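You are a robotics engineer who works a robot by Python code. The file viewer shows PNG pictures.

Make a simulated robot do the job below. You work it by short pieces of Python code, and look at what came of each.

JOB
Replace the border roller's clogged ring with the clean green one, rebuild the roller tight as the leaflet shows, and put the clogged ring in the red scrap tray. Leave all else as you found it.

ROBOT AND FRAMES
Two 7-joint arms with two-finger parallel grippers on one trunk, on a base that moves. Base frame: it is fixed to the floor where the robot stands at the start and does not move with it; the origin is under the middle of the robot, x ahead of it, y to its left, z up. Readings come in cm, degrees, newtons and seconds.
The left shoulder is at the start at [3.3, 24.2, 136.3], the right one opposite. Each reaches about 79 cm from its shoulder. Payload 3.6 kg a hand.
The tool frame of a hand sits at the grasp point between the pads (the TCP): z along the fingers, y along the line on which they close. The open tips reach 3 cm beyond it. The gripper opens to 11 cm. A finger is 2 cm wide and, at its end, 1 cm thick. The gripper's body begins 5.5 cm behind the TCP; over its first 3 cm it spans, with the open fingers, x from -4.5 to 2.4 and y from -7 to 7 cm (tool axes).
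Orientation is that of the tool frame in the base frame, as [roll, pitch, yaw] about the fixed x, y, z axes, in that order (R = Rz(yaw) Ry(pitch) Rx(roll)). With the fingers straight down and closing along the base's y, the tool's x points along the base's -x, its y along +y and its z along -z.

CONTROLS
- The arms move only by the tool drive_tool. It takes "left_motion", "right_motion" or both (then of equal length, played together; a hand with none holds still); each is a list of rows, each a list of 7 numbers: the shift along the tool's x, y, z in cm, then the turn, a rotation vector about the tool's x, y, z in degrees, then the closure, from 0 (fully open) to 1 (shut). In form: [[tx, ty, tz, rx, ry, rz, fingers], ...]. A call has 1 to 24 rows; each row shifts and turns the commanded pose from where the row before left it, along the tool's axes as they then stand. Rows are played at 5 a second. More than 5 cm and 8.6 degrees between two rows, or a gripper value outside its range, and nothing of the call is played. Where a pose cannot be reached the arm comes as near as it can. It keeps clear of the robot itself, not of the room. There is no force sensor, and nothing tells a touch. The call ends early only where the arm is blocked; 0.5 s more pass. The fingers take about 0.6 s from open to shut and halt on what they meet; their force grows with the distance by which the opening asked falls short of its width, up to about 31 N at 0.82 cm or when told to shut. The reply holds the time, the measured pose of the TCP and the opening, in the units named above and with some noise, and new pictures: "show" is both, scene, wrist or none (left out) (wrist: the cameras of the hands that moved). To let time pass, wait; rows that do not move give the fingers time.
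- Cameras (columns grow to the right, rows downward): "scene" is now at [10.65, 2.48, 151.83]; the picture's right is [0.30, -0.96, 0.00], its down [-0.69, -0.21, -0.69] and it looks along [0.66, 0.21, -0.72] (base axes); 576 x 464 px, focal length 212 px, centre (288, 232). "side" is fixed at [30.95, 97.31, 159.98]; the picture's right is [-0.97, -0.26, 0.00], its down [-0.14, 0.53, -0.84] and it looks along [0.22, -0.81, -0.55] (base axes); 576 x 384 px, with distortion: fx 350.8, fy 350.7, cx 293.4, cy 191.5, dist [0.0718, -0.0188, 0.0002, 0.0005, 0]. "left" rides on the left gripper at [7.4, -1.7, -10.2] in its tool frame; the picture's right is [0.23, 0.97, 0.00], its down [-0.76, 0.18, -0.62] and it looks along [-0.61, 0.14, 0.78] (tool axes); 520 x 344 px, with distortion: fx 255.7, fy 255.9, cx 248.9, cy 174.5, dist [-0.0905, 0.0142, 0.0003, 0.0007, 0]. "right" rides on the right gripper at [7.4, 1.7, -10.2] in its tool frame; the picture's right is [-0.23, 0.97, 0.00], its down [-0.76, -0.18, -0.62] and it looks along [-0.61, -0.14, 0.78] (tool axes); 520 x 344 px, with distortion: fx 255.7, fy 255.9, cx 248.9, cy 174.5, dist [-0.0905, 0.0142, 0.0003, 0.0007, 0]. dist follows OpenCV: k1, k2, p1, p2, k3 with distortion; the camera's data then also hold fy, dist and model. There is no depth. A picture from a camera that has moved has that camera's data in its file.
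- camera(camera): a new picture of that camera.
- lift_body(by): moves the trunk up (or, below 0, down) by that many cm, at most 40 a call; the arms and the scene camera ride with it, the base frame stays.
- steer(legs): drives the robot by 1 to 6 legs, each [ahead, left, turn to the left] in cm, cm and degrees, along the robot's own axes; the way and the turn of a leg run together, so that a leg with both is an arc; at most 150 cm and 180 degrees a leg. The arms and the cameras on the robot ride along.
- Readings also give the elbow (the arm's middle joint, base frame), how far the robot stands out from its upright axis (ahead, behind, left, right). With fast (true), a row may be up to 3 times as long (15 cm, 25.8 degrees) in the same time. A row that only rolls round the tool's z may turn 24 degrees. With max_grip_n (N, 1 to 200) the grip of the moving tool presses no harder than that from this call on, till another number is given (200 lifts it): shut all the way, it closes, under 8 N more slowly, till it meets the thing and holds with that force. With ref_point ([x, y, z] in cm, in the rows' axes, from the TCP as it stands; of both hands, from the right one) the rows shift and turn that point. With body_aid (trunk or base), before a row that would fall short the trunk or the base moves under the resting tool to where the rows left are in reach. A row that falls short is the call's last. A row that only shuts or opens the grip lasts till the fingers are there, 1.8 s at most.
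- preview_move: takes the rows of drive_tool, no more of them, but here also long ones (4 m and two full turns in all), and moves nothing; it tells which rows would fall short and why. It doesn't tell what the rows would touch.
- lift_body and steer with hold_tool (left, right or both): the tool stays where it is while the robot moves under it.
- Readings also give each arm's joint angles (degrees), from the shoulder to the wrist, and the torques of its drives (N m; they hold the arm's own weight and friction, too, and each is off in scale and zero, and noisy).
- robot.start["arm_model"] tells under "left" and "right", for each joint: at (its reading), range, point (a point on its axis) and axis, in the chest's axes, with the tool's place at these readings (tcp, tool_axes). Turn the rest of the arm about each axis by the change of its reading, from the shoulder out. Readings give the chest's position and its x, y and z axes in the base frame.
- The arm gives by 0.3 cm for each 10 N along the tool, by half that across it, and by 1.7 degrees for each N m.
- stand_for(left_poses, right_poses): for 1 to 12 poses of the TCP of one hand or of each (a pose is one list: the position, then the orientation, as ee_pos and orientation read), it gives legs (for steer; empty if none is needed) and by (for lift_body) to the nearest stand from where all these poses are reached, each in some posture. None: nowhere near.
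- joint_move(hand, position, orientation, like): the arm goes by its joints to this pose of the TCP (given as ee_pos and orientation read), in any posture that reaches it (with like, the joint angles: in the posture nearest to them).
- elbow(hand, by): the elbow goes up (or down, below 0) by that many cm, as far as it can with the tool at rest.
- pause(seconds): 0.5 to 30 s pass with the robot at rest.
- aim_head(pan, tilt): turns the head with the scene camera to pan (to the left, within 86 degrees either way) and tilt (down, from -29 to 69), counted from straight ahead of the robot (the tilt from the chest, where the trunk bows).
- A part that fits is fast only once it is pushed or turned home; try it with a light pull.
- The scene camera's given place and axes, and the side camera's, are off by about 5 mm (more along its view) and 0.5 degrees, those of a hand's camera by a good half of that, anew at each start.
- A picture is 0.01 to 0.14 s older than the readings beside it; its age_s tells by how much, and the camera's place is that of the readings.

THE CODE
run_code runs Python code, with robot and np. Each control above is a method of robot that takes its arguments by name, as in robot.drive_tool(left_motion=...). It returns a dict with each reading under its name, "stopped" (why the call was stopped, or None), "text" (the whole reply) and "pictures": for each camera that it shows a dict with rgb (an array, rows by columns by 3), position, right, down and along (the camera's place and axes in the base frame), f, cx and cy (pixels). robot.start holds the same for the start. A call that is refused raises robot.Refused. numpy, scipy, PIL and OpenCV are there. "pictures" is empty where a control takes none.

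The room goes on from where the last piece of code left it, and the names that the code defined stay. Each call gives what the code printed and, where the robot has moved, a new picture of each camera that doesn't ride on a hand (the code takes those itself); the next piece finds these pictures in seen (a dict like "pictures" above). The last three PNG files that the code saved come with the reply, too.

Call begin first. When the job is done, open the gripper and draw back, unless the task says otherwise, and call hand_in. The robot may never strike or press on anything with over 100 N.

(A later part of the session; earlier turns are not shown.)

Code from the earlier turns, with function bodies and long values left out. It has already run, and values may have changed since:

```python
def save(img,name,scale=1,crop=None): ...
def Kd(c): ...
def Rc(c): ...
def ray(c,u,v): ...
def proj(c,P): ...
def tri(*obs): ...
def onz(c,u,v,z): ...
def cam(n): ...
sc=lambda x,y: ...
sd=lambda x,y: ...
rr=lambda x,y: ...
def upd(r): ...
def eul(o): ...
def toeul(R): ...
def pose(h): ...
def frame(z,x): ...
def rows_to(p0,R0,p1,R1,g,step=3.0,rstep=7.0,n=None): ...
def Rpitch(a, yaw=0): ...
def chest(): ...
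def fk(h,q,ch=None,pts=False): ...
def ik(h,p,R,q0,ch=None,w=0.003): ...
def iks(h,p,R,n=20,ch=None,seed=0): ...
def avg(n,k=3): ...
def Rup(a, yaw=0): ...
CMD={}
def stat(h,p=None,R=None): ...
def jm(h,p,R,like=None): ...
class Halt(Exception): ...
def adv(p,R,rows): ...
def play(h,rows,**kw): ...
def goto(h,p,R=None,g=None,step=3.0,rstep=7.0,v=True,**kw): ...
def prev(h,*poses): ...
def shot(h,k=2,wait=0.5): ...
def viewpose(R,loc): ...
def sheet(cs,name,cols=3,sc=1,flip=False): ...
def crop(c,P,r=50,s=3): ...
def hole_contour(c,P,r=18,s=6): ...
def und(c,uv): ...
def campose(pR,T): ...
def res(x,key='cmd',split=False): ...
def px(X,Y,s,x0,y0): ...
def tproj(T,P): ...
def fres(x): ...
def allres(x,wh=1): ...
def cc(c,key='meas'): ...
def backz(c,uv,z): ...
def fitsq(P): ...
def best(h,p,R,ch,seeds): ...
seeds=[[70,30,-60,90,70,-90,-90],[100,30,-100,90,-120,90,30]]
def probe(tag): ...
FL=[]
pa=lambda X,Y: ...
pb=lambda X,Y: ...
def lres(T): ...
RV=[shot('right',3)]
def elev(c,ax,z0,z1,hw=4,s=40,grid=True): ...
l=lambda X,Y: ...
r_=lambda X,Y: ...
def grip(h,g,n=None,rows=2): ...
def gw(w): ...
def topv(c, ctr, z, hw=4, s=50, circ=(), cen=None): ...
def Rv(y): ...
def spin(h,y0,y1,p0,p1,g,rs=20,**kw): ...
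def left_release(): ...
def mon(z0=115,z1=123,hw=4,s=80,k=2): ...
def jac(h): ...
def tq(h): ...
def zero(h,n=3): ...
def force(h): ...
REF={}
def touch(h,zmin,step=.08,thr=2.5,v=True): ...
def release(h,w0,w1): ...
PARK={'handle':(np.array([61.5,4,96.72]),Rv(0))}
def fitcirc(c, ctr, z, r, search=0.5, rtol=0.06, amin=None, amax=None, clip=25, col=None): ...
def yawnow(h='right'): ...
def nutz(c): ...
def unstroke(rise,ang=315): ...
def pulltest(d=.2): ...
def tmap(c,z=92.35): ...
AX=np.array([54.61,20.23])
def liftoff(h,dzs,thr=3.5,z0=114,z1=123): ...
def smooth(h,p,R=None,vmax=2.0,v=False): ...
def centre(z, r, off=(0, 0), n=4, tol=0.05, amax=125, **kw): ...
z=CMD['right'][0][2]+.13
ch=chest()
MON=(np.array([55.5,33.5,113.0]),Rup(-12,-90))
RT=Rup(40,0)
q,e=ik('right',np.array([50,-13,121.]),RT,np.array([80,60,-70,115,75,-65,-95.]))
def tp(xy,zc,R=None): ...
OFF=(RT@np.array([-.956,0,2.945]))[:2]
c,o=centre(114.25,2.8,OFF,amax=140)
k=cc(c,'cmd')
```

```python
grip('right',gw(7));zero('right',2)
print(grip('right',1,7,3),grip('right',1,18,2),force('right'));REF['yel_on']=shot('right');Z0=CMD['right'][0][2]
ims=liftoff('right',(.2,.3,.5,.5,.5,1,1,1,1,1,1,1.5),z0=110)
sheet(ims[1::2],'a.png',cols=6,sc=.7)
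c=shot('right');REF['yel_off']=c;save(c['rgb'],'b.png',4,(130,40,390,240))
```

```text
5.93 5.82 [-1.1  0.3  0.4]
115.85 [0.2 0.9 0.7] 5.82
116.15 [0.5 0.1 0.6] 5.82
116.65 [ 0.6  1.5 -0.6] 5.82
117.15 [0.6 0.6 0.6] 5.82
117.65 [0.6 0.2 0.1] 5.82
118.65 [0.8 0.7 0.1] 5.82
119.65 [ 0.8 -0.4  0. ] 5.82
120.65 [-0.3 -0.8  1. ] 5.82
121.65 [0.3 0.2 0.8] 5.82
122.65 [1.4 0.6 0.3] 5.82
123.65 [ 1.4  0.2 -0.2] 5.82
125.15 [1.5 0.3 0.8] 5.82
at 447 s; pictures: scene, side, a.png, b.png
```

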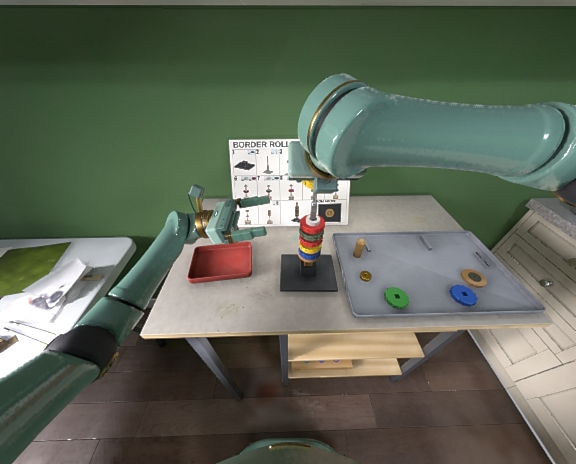

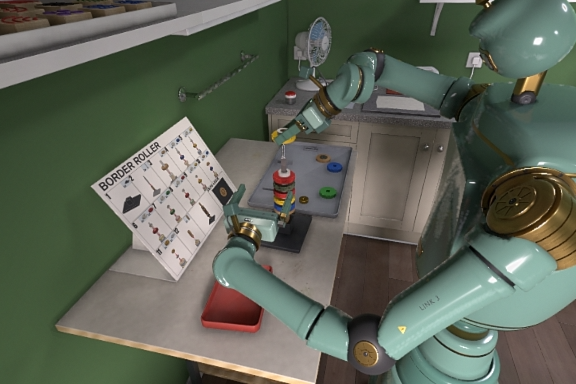

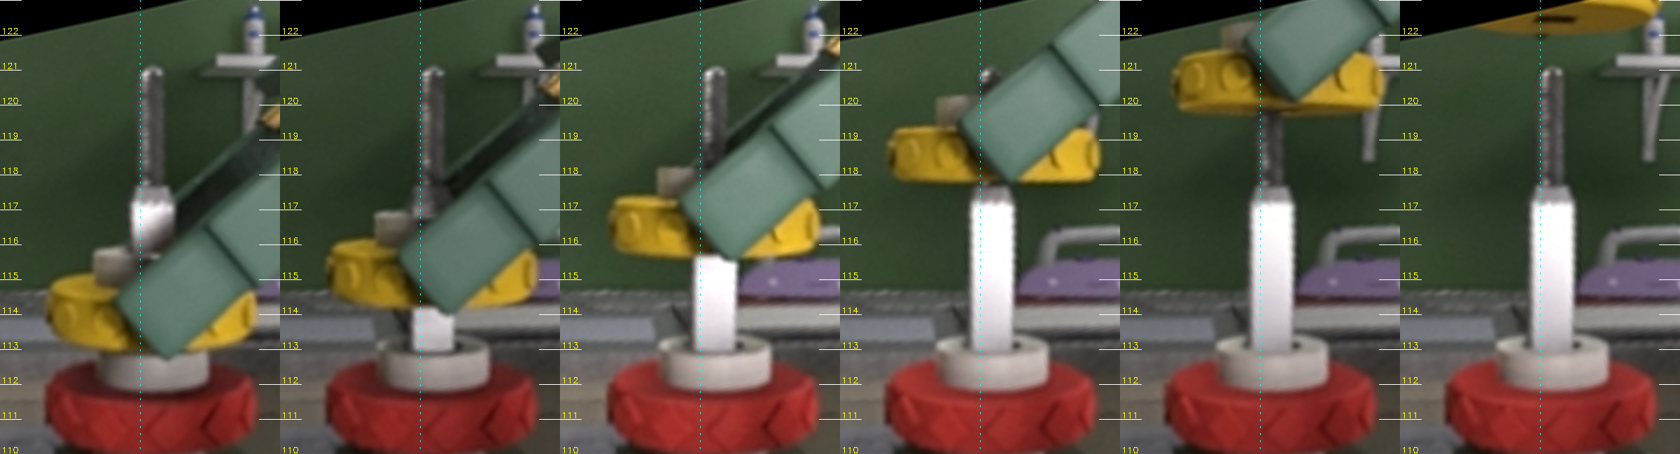

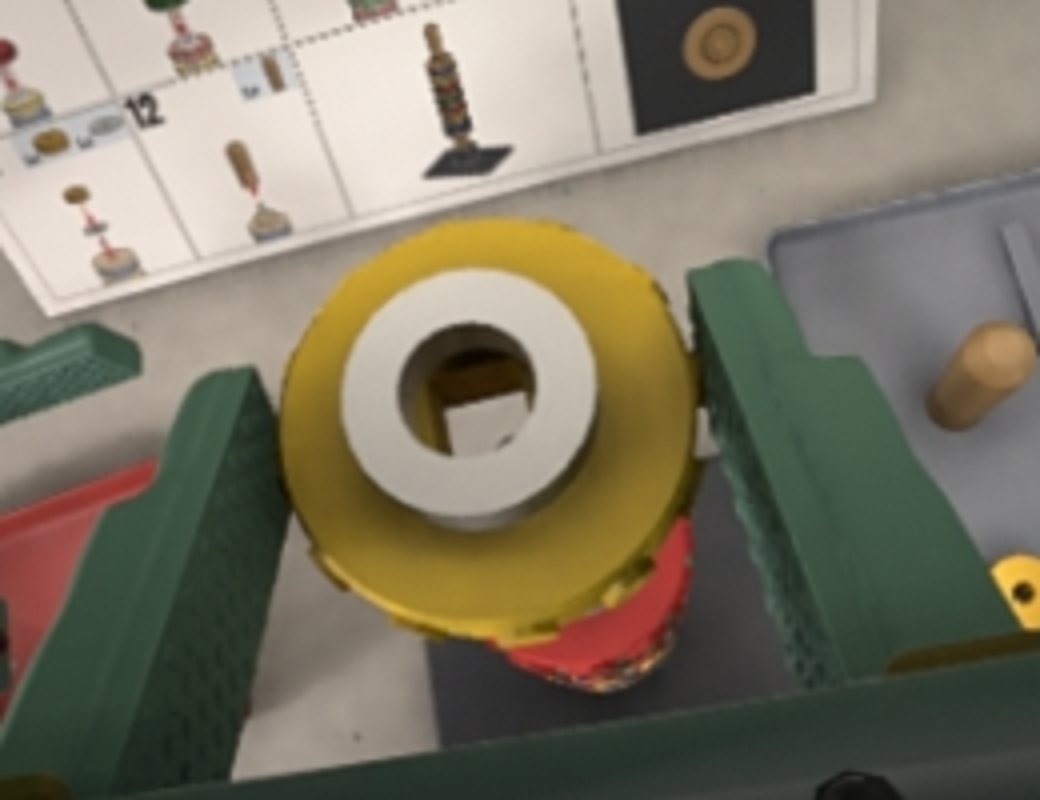

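```python
def park(name,xy,drop,w0,w1):
    smooth('right',CMD['right'][0]+[0,0,1]);smooth('right',tp([55,-2],122),vmax=2.5);smooth('right',tp(xy,103),vmax=2.5);smooth('right',tp(xy,92.35+drop+.45),v=True)
    ok=touch('right',tp(xy,92.35+drop-.45)[2]);z=CMD['right'][0][2]+.11;print(ok,'corner z',z-2.63)
    goto('right',[*CMD['right'][0][:2],z],v=False);release('right',w0,w1)
    PARK[name]=(CMD['right'][0]+[0,0,.03],CMD['right'][1]);REF[name+'_park']=shot('right')
    goto('right',CMD['right'][0]+[0,0,8],step=2,v=False)
park('yel',[57,-16],.17,5.85,7.5)
c=shot('right');sheet([REF['yel_park'],c],'a.png',cols=2,sc=1.5)
```

```text
right p=[ 55.26 -15.83  95.41] w=5.82 q=[  56   72  -81  102   29  -36 -100] err=[-0.1   0.17 -0.19] [ 0.1  0.1 -0. ] tq [9.23, 6.57, 6.84, 1.1, -0.35, 0.11, 0.0]
[(95.52, [-1.1, -0.2, 0.3]), (95.44, [0.9, 0.4, -0.9]), (95.36, [-1.0, 0.2, 0.6]), (95.28, [-2.0, -0.1, 1.3]), (95.2, [1.7, 0.4, -1.3]), (95.12, [-0.8, -0.0, 0.4]), (95.04, [-3.9, 0.1, 0.1]), (94.96, [1.7, 0.1, -5.0])]
True corner z 92.43534799814861
at 466 s; pictures: scene, side, a.png
```

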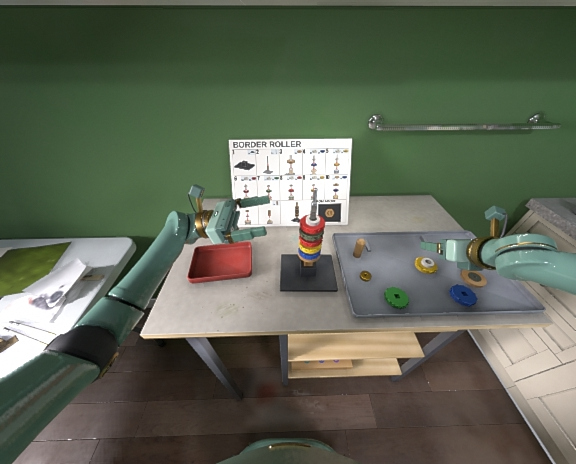

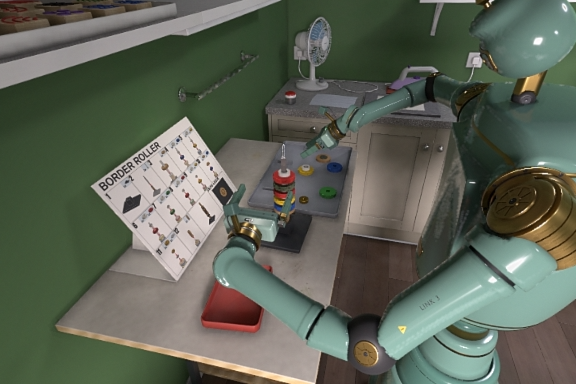

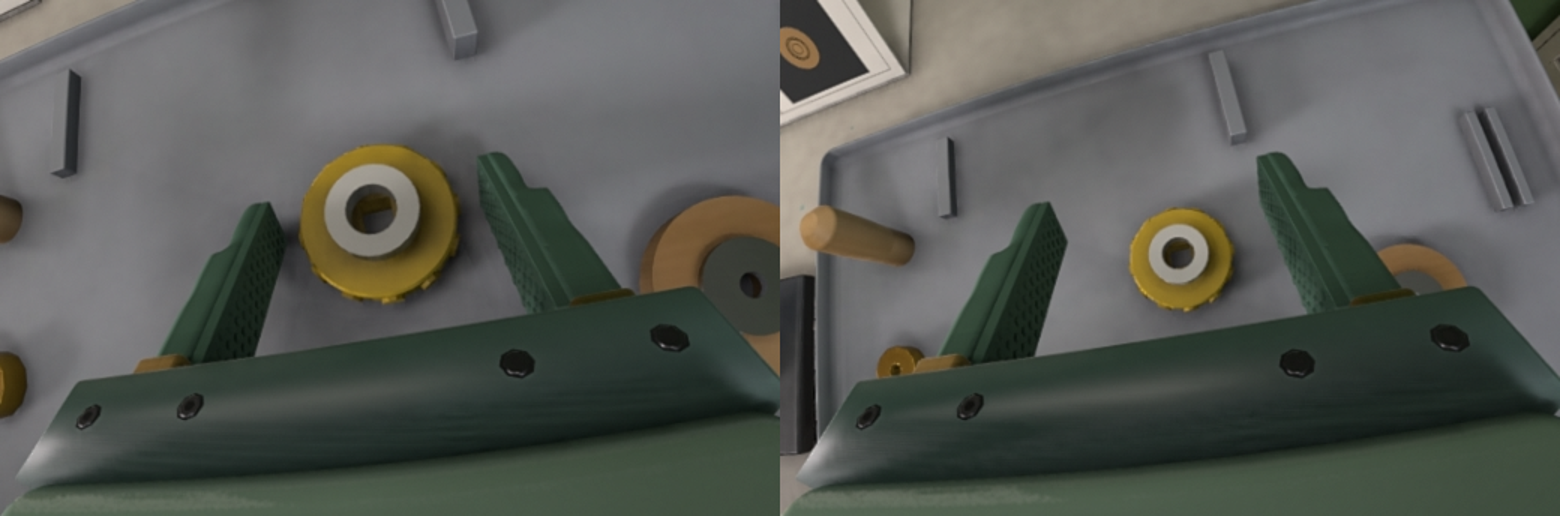

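```python
def approach(zc,w=8):
    goto('right',[48,-4,118],RT,g=gw(w),v=False);goto('right',tp(AX-[7,0],116),RT,v=False)
    goto('right',tp(AX-[6.5,0],zc),RT,v=False);goto('right',tp(AX,zc),RT,step=1.5)
approach(110.62)
c,o=centre(111.85,2.8,OFF,amax=140)
k=cc(c,'cmd');print(fitcirc(k,o[0],112.85,1.6,amax=150))
save(topv(k,o[0],111.85,circ=(o[1],),hw=5,s=60),'a.png');save(mon(106,124,hw=7,s=45),'b.png')
```

```text
right p=[ 53.11  20.48 113.05] w=8.04 q=[  88   24  -89  118   73 -115  -51] err=[ 0.14  0.25 -0.2 ] [-0.1  0.2 -0.2] tq [12.77, 0.22, 7.01, 1.08, -0.75, -0.26, -0.06]
 centre err [ 0.095 -0.114] r 2.906
 centre err [ 0.02  -0.066] r 2.931
 centre err [-0.02  0.09] r 2.911
 centre err [-0.018  0.087] r 2.912
(array([54.58031993, 20.18552265]), np.float64(1.6484300101616594), np.float64(4.238670506585671))
at 476 s; pictures: scene, side, a.png, b.png
```

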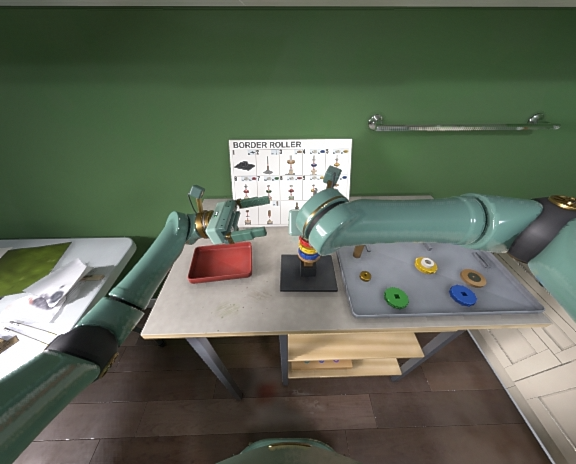

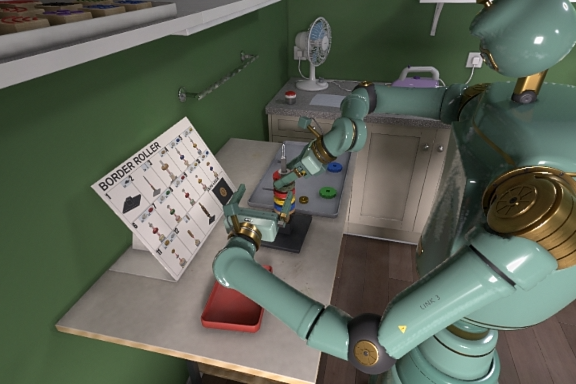

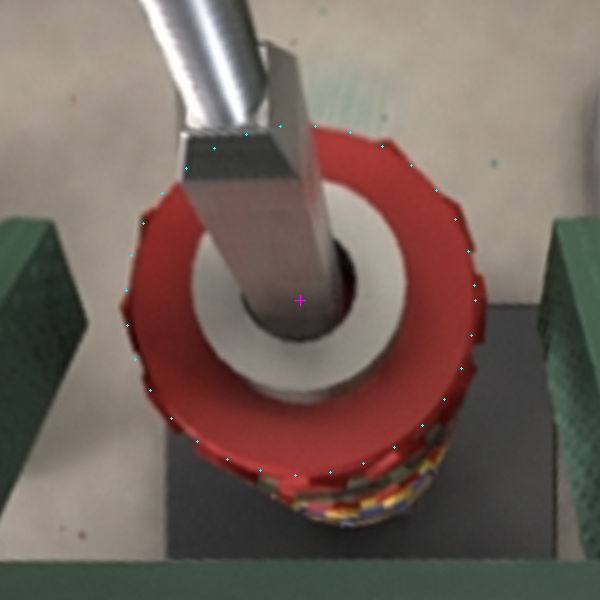

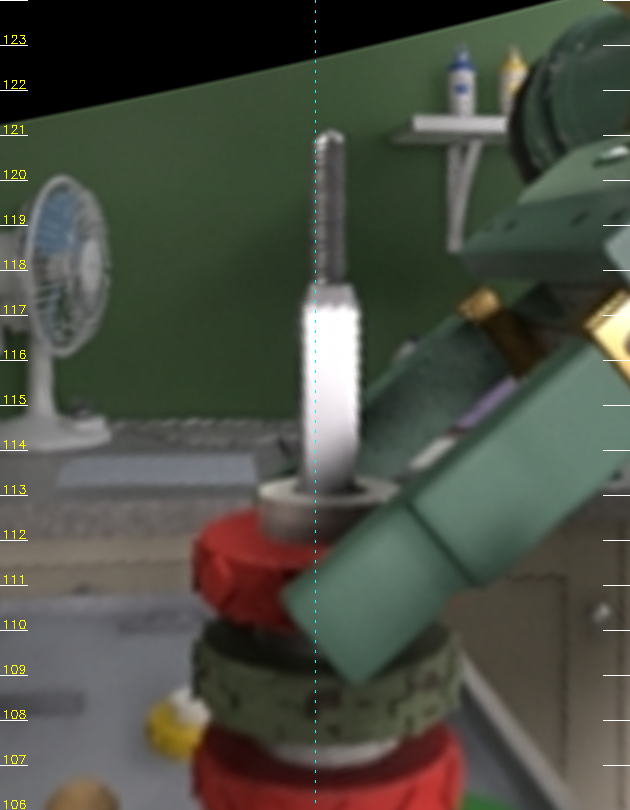

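```python
goto('right',CMD['right'][0]+[0,.04,.2],g=gw(7));zero('right',2)
print(grip('right',1,7,3),grip('right',1,18,2),force('right'));REF['red_on']=shot('right');print(CMD['right'][0])
ims=liftoff('right',(.2,.3,.5,1,1,1,1,1,1,1,1.5,1,1.3),z0=107)
sheet(ims[1::2],'a.png',cols=6,sc=.7)
c=shot('right');REF['red_off']=c;save(c['rgb'],'b.png',4,(130,40,390,240));stat('right')
```

```text
right p=[ 53.06  20.16 113.35] w=7.02 q=[  89   24  -88  118   73 -115  -51] err=[ 0.03 -0.05 -0.1 ] [ 0.   0.2 -0.1] tq [13.49, -0.48, 6.91, 0.84, -0.57, -0.42, 0.0]
5.87 5.85 [-1.9 -0.7  2. ]
[ 53.03469962  20.20655378 113.445348  ]
113.65 [-1.6 -0.7  1.8] 5.85
113.95 [ 1.4  0.8 -0.3] 5.85
114.45 [ 0.  -0.1  0.7] 5.85
115.45 [-1.  -1.   0.6] 5.85
116.45 [-0.4 -0.3  0.8] 5.85
117.45 [ 0.1 -0.1  0.4] 5.85
118.45 [ 0.2 -0.1  0.3] 5.85
119.45 [ 2.6 -0.4 -1.1] 5.85
120.45 [ 0.9 -0.4 -0.3] 5.85
121.45 [0.7 0.2 0.1] 5.85
122.95 [ 2.9  0.9 -0.8] 5.85
123.95 [ 2.1 -0.3 -0.3] 5.85
125.25 [ 2.6  0.2 -0.4] 5.85
right p=[ 53.07  20.33 125.05] w=5.85 q=[ 103   24  -81  115   93 -120  -53] err=[ 0.04  0.12 -0.2 ] [-0.1  0.1 -0.4] tq [13.23, 0.01, 6.91, -0.59, -0.69, -0.42, 0.01]
at 490 s; pictures: scene, side, a.png, b.png
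```

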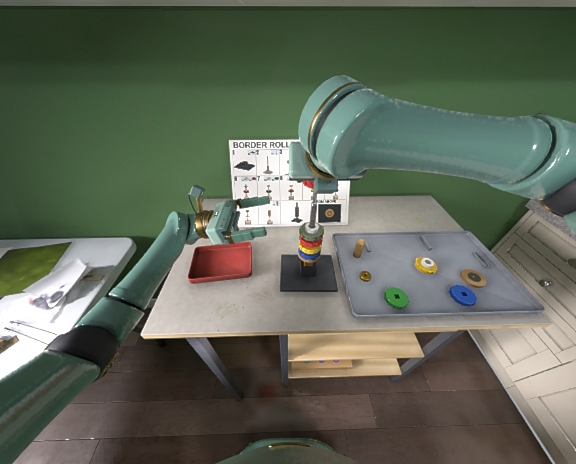

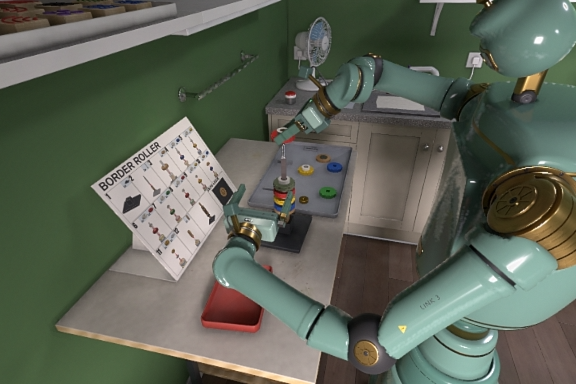

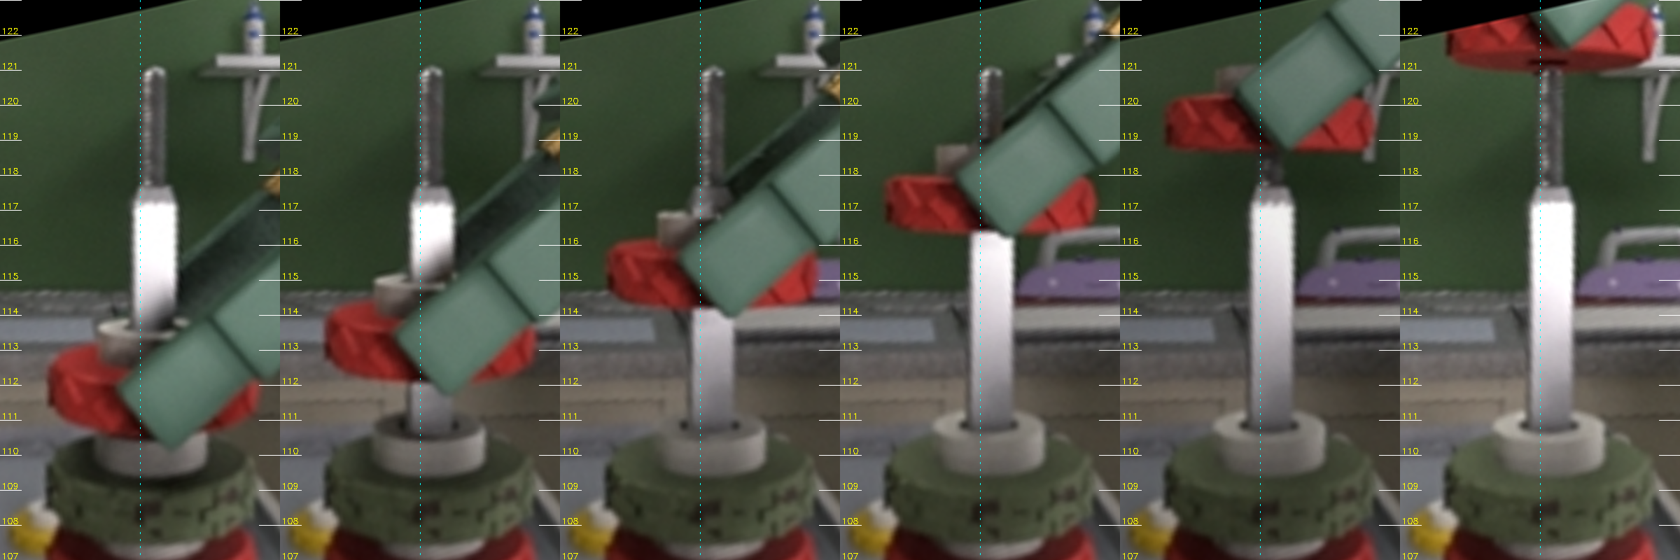

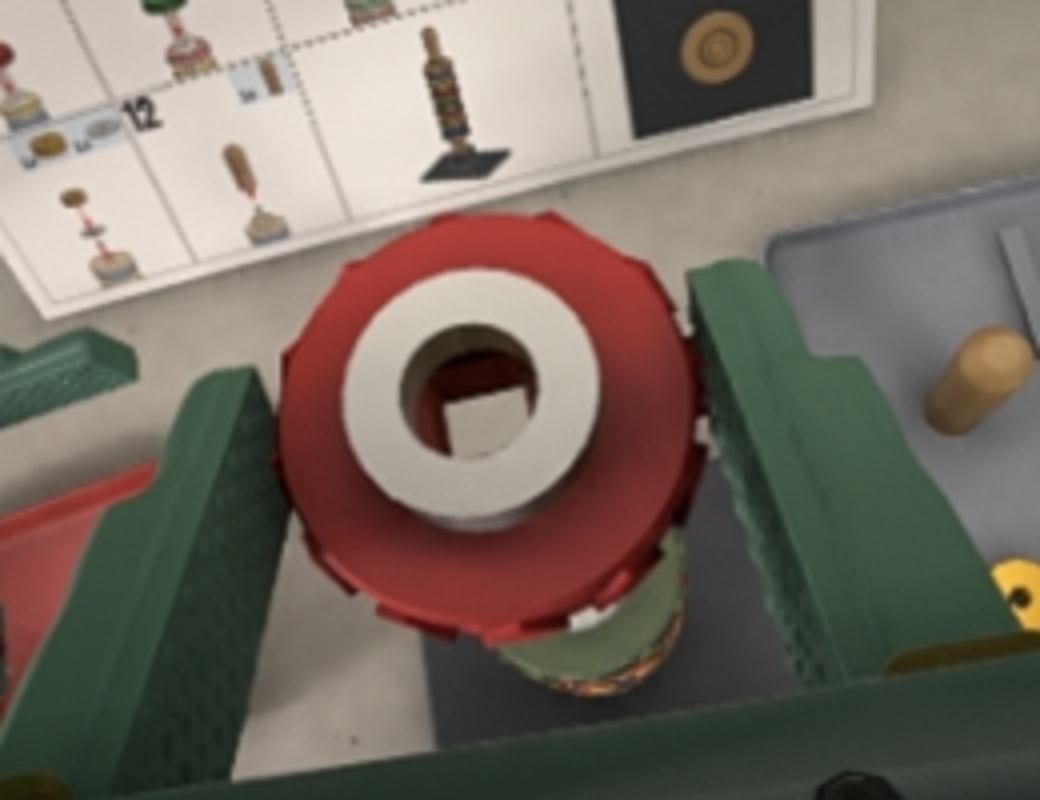

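```python
park('red',[57,-6.3],.17,5.87,7.5)
c1=shot('right')
approach(110.4,w=4.4)
c,o=centre(110.45,1.6,OFF,amax=150)
goto('right',CMD['right'][0]-[0,0,.55],step=.3,v=False)
c=shot('right');k=cc(c,'cmd');print(fitcirc(k,o[0],110.45,1.6,amax=150),CMD['right'][0]);stat('right')
sheet([c1,c],'a.png',cols=2,sc=1.5);save(mon(106,124,hw=7,s=45),'b.png')
```

```text
right p=[55.21 -6.23 95.46] w=5.85 q=[ 52  63 -77 110  28 -56 -90] err=[-0.15  0.07 -0.14] [-0.1  0.1 -0.3] tq [10.1, 6.31, 6.46, 3.46, -0.38, 0.03, -0.08]
[(95.52, [2.5, 0.5, -1.2]), (95.44, [-1.3, 0.0, 0.7]), (95.36, [3.0, 0.2, -2.2]), (95.28, [1.0, 0.5, -1.4]), (95.2, [-1.2, -0.5, 0.4]), (95.12, [-0.3, -0.1, -0.9]), (95.04, [3.2, 0.3, -3.5])]
True corner z 92.51534799814861
right p=[ 53.07  20.   112.96] w=4.45 q=[  85   25  -84  118   72 -118  -53] err=[ 0.1  -0.23 -0.07] [ 0.1  0.3 -0. ] tq [13.3, 0.71, 7.14, 1.53, -0.73, -0.36, -0.03]
 centre err [-0.009  0.194] r 1.668
 centre err [-0.046 -0.001] r 1.662
(array([54.53232186, 20.2229421 ]), np.float64(1.6427681798470455), np.float64(3.939077730813952)) [ 52.96202197  20.36550302 112.475348  ]
right p=[ 53.03  20.44 112.51] w=4.45 q=[  84   24  -85  118   71 -118  -52] err=[0.07 0.07 0.03] [ 0.1 -0.1 -0. ] tq [10.68, -0.03, 5.36, 0.62, 0.18, 0.03, -0.01]
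at 517 s; pictures: scene, side, a.png, b.png
```

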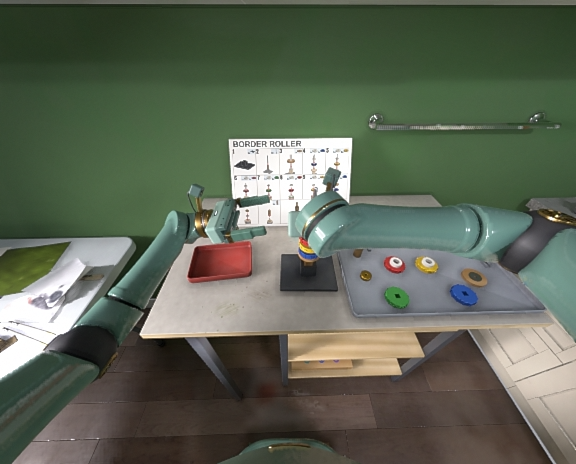

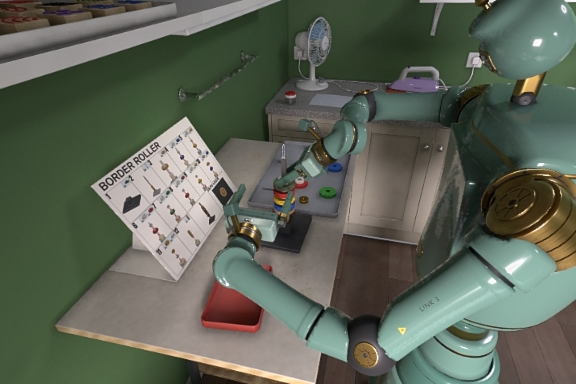

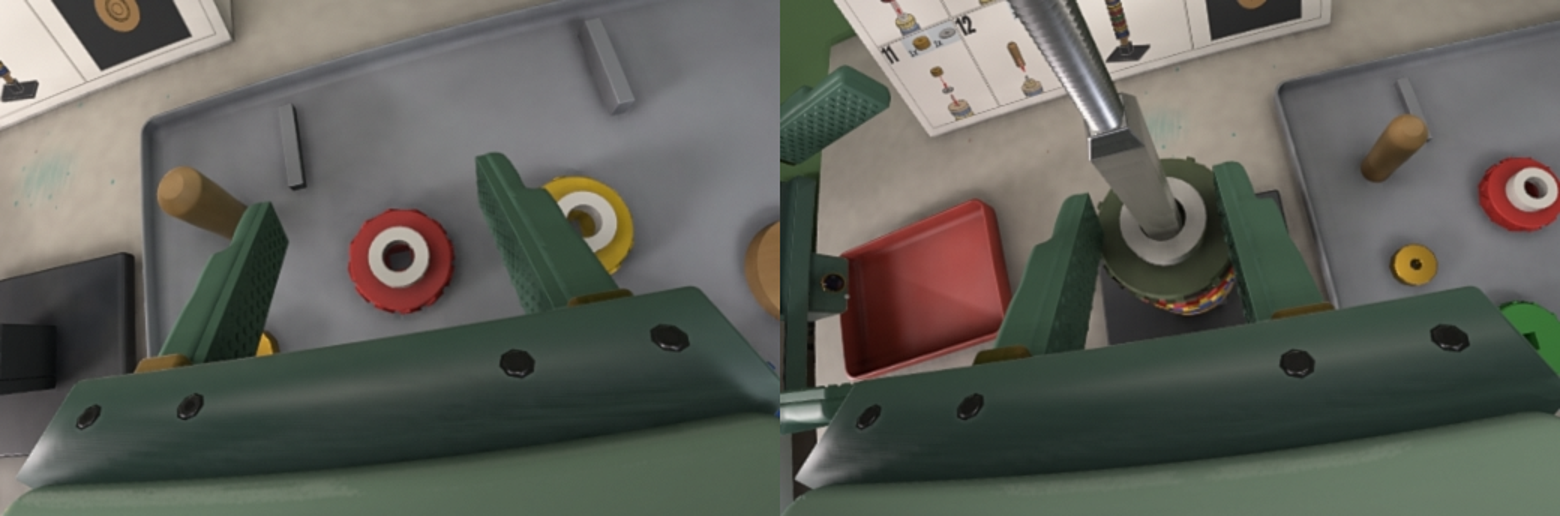

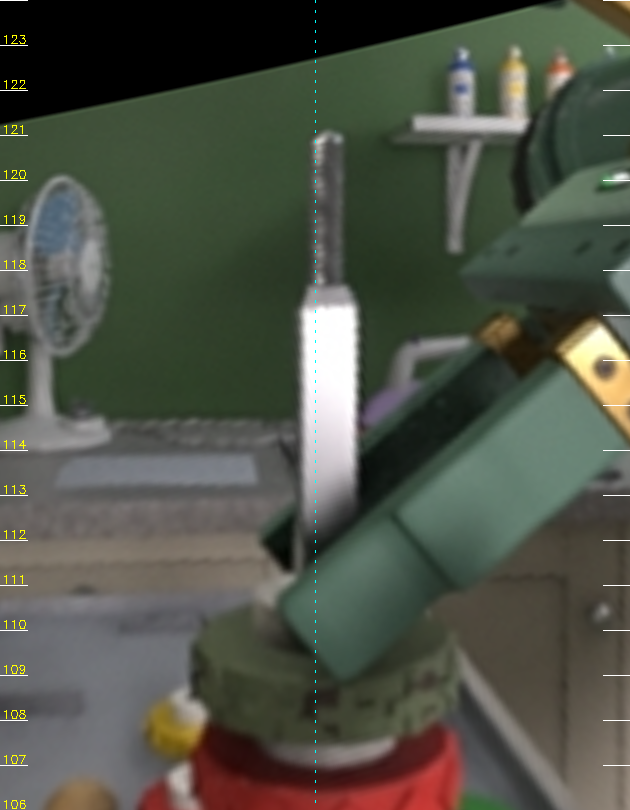

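```python
goto('right',CMD['right'][0]+[0,-.08,.25])
c,o=centre(110.75,1.61,OFF,amax=150)
zero('right',2)
print(grip('right',1,7,3),grip('right',1,12,2),force('right'));REF['sp_on']=shot('right');print(CMD['right'][0])
ims=liftoff('right',(.2,.3,.5,1,1,1,1,1,1,1,1.5,1.5,1.3),z0=107)
sheet(ims[1::2],'a.png',cols=6,sc=.7)
c=shot('right');REF['sp_off']=c;save(c['rgb'],'b.png',4,(130,40,390,240));stat('right')
```

```text
right p=[ 52.97  20.21 112.7 ] w=4.45 q=[  84   24  -85  118   72 -118  -52] err=[ 0.01 -0.08 -0.03] [0.2 0.1 0. ] tq [13.56, -0.15, 7.24, 0.83, -0.54, -0.31, 0.03]
 centre err [-0.01  -0.004] r 1.635
3.16 3.12 [-0.5 -0.2  0.4]
[ 52.96202197  20.28550302 112.725348  ]
112.93 [-0.8 -0.6  0.3] 3.12
113.23 [-1.8 -0.9  0.9] 3.12
113.73 [ 0.6  1.1 -0.1] 3.12
114.73 [-1.3 -0.5  0.7] 3.12
115.73 [ 0.3  0.  -0.5] 3.12
116.73 [1.  0.4 0.1] 3.12
117.73 [ 2.   0.9 -0.5] 3.12
118.73 [ 1.9  0.6 -0.4] 3.12
119.73 [ 2.5  1.  -0.9] 3.12
120.73 [ 0.3 -1.   0.1] 3.12
122.23 [ 1.8  0.6 -0.3] 3.12
123.73 [ 1.2 -0.3 -0.4] 3.12
125.03 [ 2.1  0.  -0.4] 3.12
right p=[ 52.81  20.47 124.88] w=3.12 q=[ 100   23  -77  116   94 -125  -52] err=[-0.15  0.18 -0.15] [ 0.1 -0.2  0.1] tq [12.83, 0.36, 6.46, -0.31, -0.6, -0.38, -0.03]
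at 532 s; pictures: scene, side, a.png, b.png
```

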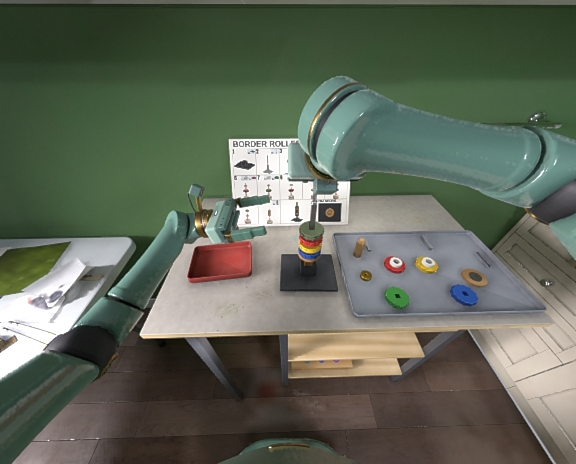

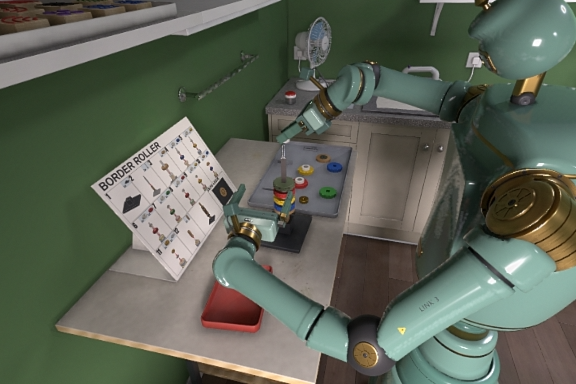

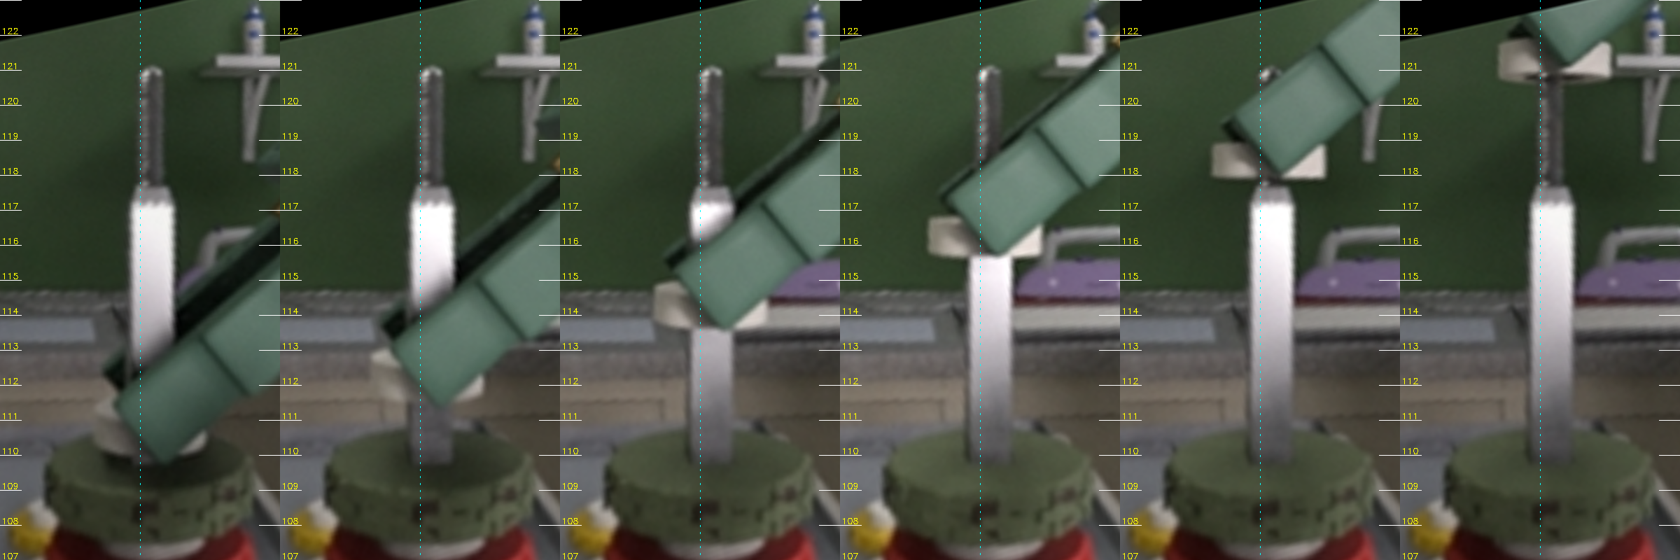

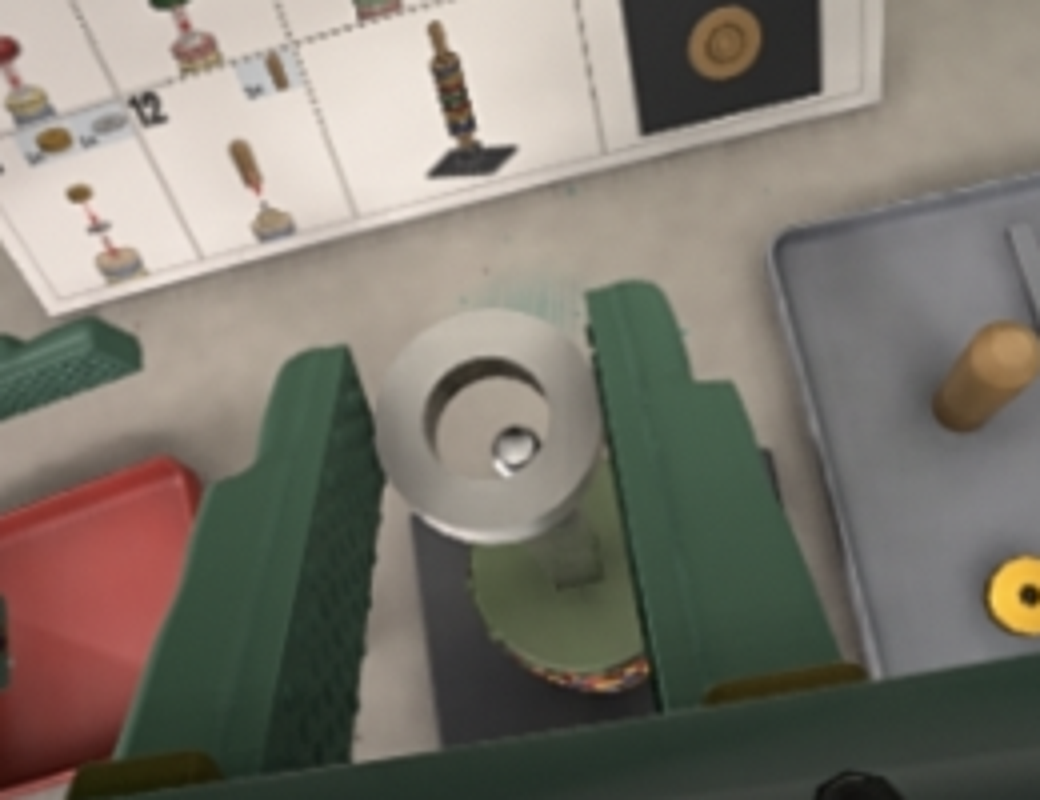

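```python
park('sp',[48.5,-12],.15,3.15,4.6)
c1=shot('right')
approach(108.65)
c,o=centre(109.75,2.83,OFF,amax=140)
k=cc(c,'cmd');stat('right')
sheet([c1,c],'a.png',cols=2,sc=1.5);save(mon(104,124,hw=8,s=42),'b.png');save(topv(k,o[0],109.75,circ=(o[1],),hw=5,s=60),'c.png')
```

```text
right p=[ 47.   -11.98  95.47] w=3.12 q=[ 43  80 -77 121  15 -48 -82] err=[ 0.14  0.02 -0.11] [0.2 0.3 0. ] tq [6.25, 7.26, 5.81, 2.09, -0.52, -0.13, -0.06]
[(95.5, [-1.5, -0.1, 1.7]), (95.42, [-0.9, 0.1, -0.4]), (95.34, [1.2, 0.4, -1.3]), (95.26, [1.9, -0.0, -2.9])]
True corner z 92.73534799814864
right p=[ 52.84  20.18 110.83] w=8.02 q=[  81   24  -84  118   68 -118  -53] err=[-0.13 -0.05 -0.45] [-0.  -0.1 -0. ] tq [13.06, -0.26, 6.8, 2.03, -0.8, -0.33, 0.04]
 centre err [0.317 0.241] r 2.915
 centre err [ 0.064 -0.054] r 2.851
 centre err [ 0.008 -0.055] r 2.846
 centre err [-0.01  -0.034] r 2.864
right p=[ 53.13  20.41 111.11] w=8.02 q=[  81   24  -84  117   68 -117  -54] err=[-0.11  0.09 -0.17] [-0.   0.1 -0. ] tq [12.92, -0.59, 7.13, 1.42, -0.62, -0.37, 0.0]
at 560 s; pictures: scene, side, a.png, b.png, c.png
```

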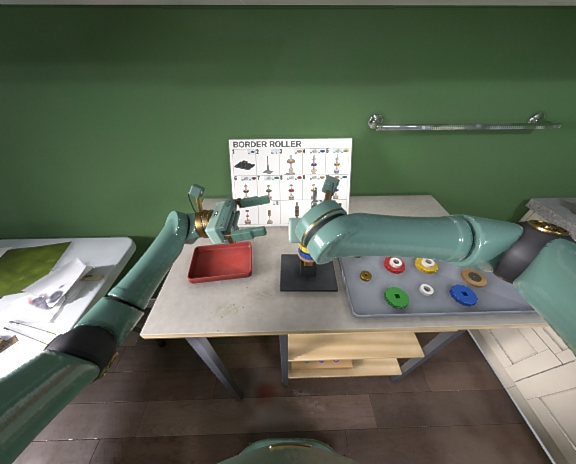

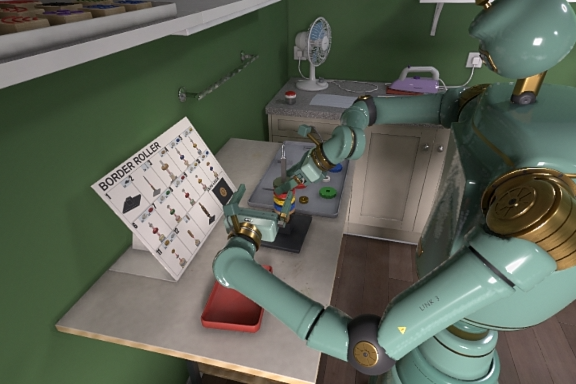

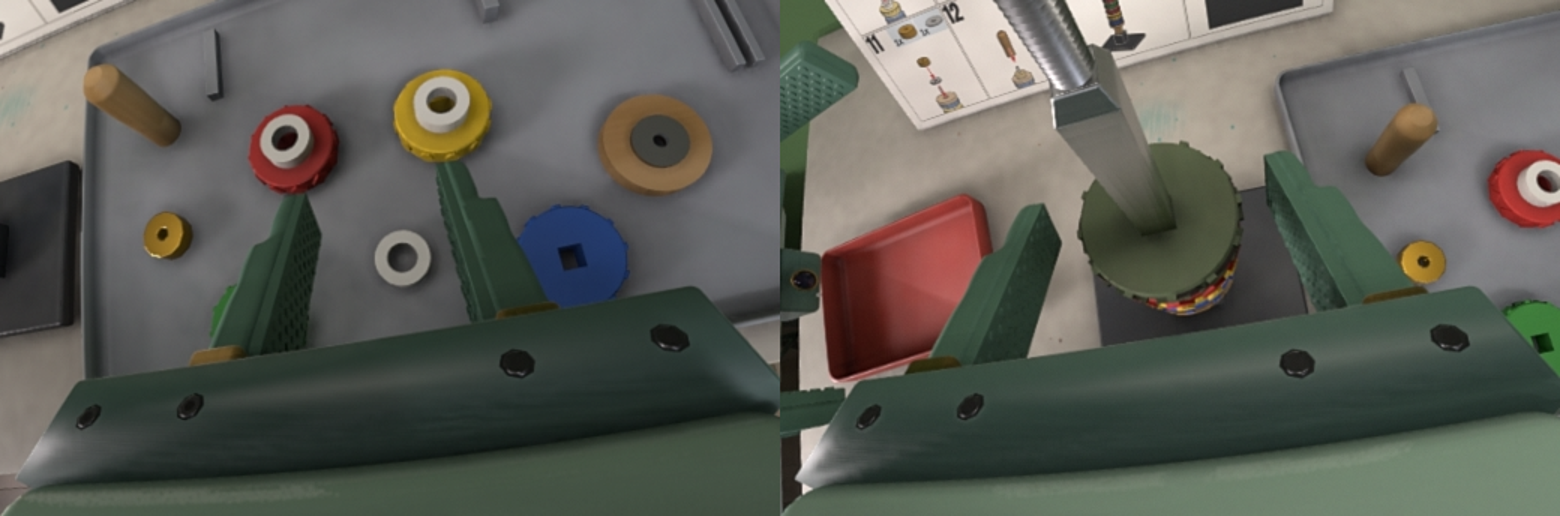

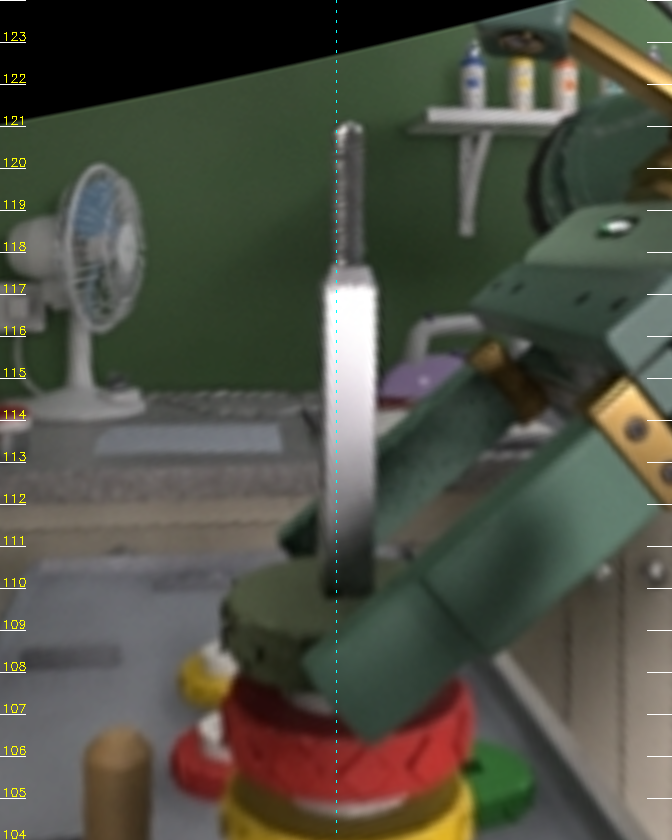

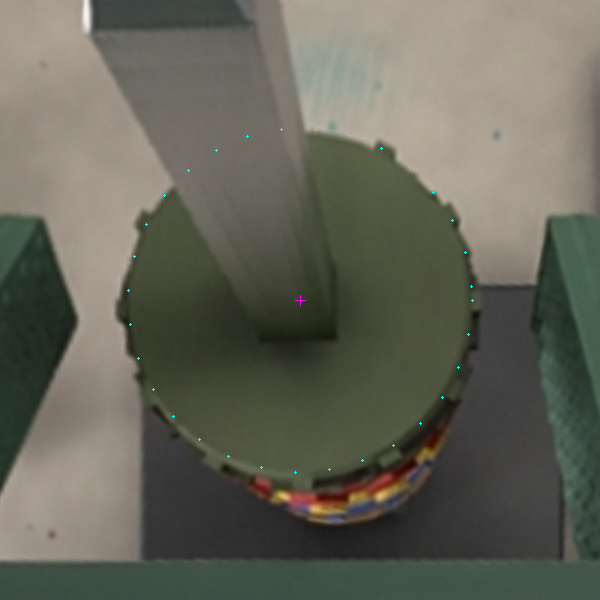

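```python
goto('right',CMD['right'][0]+[-.1,-.03,.1],g=gw(7));zero('right',2)
print(grip('right',1,7,3),grip('right',1,18,2),force('right'));REF['clog_on']=shot('right');print(CMD['right'][0])
ims=liftoff('right',(.2,.3,.5,1),z0=105)
goto('right',CMD['right'][0]+[-.1,-.04,.5],v=False)
ims+=liftoff('right',(1,1,1,1,1,1,1.5,1.5,1.3,1.5),z0=105)
sheet(ims[1::2],'a.png',cols=7,sc=.6)
c=shot('right');REF['clog_off']=c;save(c['rgb'],'b.png',2);stat('right')
```

```text
right p=[ 53.01  20.46 111.39] w=7.24 q=[  81   24  -84  118   68 -118  -53] err=[-0.13  0.17  0.01] [-0.   0.1 -0. ] tq [13.57, -1.09, 7.24, 1.41, -0.58, -0.34, -0.04]
5.86 5.84 [-1.2 -0.6 -1.1]
[ 53.1403309   20.29234372 111.375348  ]
111.58 [-1.  -0.3  1.5] 5.84
111.88 [ 2.7  1.3 -0.9] 5.84
112.38 [0.6 1.  1.3] 5.84
113.38 [ 1.1 -0.4  0.2] 5.84
114.88 [ 1.  -0.2 -0.1] 5.84
115.88 [ 0.6 -0.7  0.2] 5.84
116.88 [ 2.5  0.5 -0.6] 5.84
117.88 [ 0.4 -0.4  1.2] 5.84
118.88 [ 1.3 -0.9 -0. ] 5.84
119.88 [-0.  -0.7  1.3] 5.84
121.38 [ 3.1  0.7 -0.4] 5.84
122.88 [ 2.3  0.  -0.6] 5.84
124.18 [ 2.2  0.1 -0.1] 5.84
125.68 [ 1.8 -0.4  0.3] 5.84
right p=[ 53.08  20.31 125.6 ] w=5.84 q=[  98   22  -74  115   95 -128  -52] err=[ 0.04  0.06 -0.08] [-0.   0.3 -0. ] tq [13.39, 0.23, 7.41, -0.32, -0.72, -0.37, 0.01]
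at 576 s; pictures: scene, side, a.png, b.png
```

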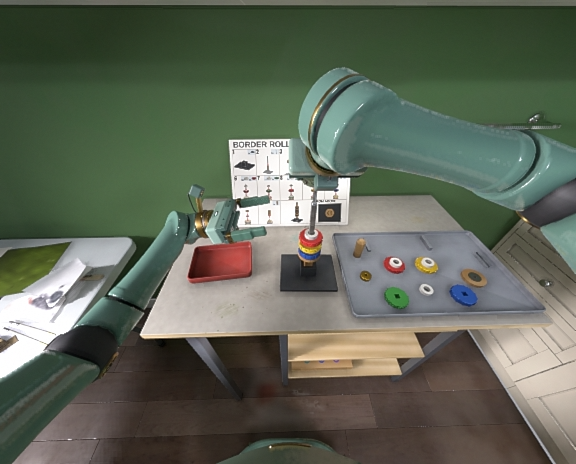

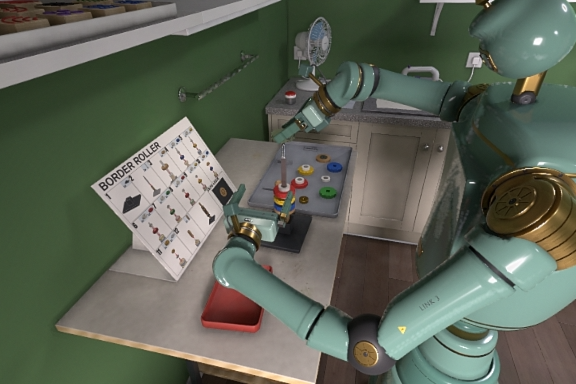

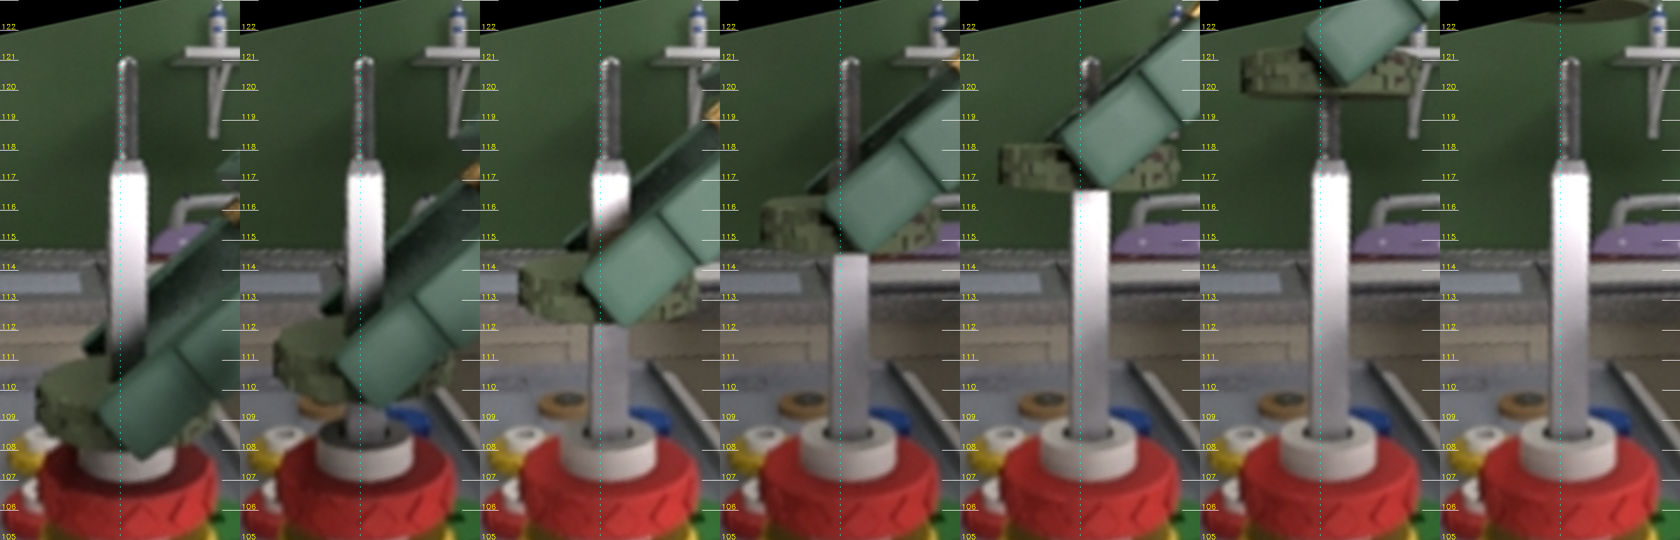

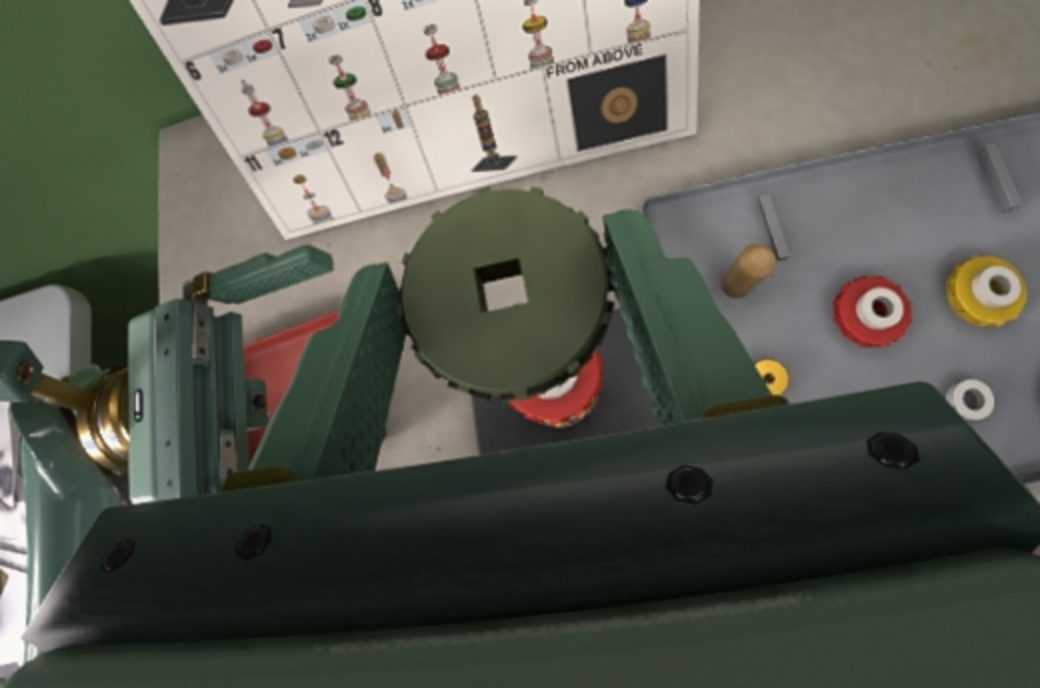

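```python
LAWAY=(np.array([48,66,118.]),Rup(5,-50))
prev('left',([55,45,115],MON[1]),LAWAY)
R30=Rup(40,30)
prev('right',([50,24,127],RT),(tp([52,38],122,R30),R30),(tp([59,44],104,R30),R30),(tp([59,44],92.6,R30),R30))
cl=cc(FL[0]);cr=cc(RV[0])
l=lambda X,Y:(cl,*px(X,Y,3,40,70));r_=lambda X,Y:(cr,*px(X,Y,1.5,0,0))
print(tri(l(468,226),r_(299,41)),tri(l(776,146),r_(192,39)),tri(l(302,68),r_(283,138)))
```

```text
every row is in reach
right hand would fall short: row 3, 4 (row 3: the arm would meet the other arm; short by 6.7 cm and 0.0 degrees; another posture of the arm reaches the last pose; with body_aid the robot looks for a place from which the rows are in reach)
(array([66.34, 38.65, 94.05]), [0.37, 0.37]) (array([63.65, 55.53, 93.7 ]), [0.1, 0.1]) (array([53.74, 36.45, 93.91]), [0.33, 0.33])
at 576 s; pictures: scene, side
```

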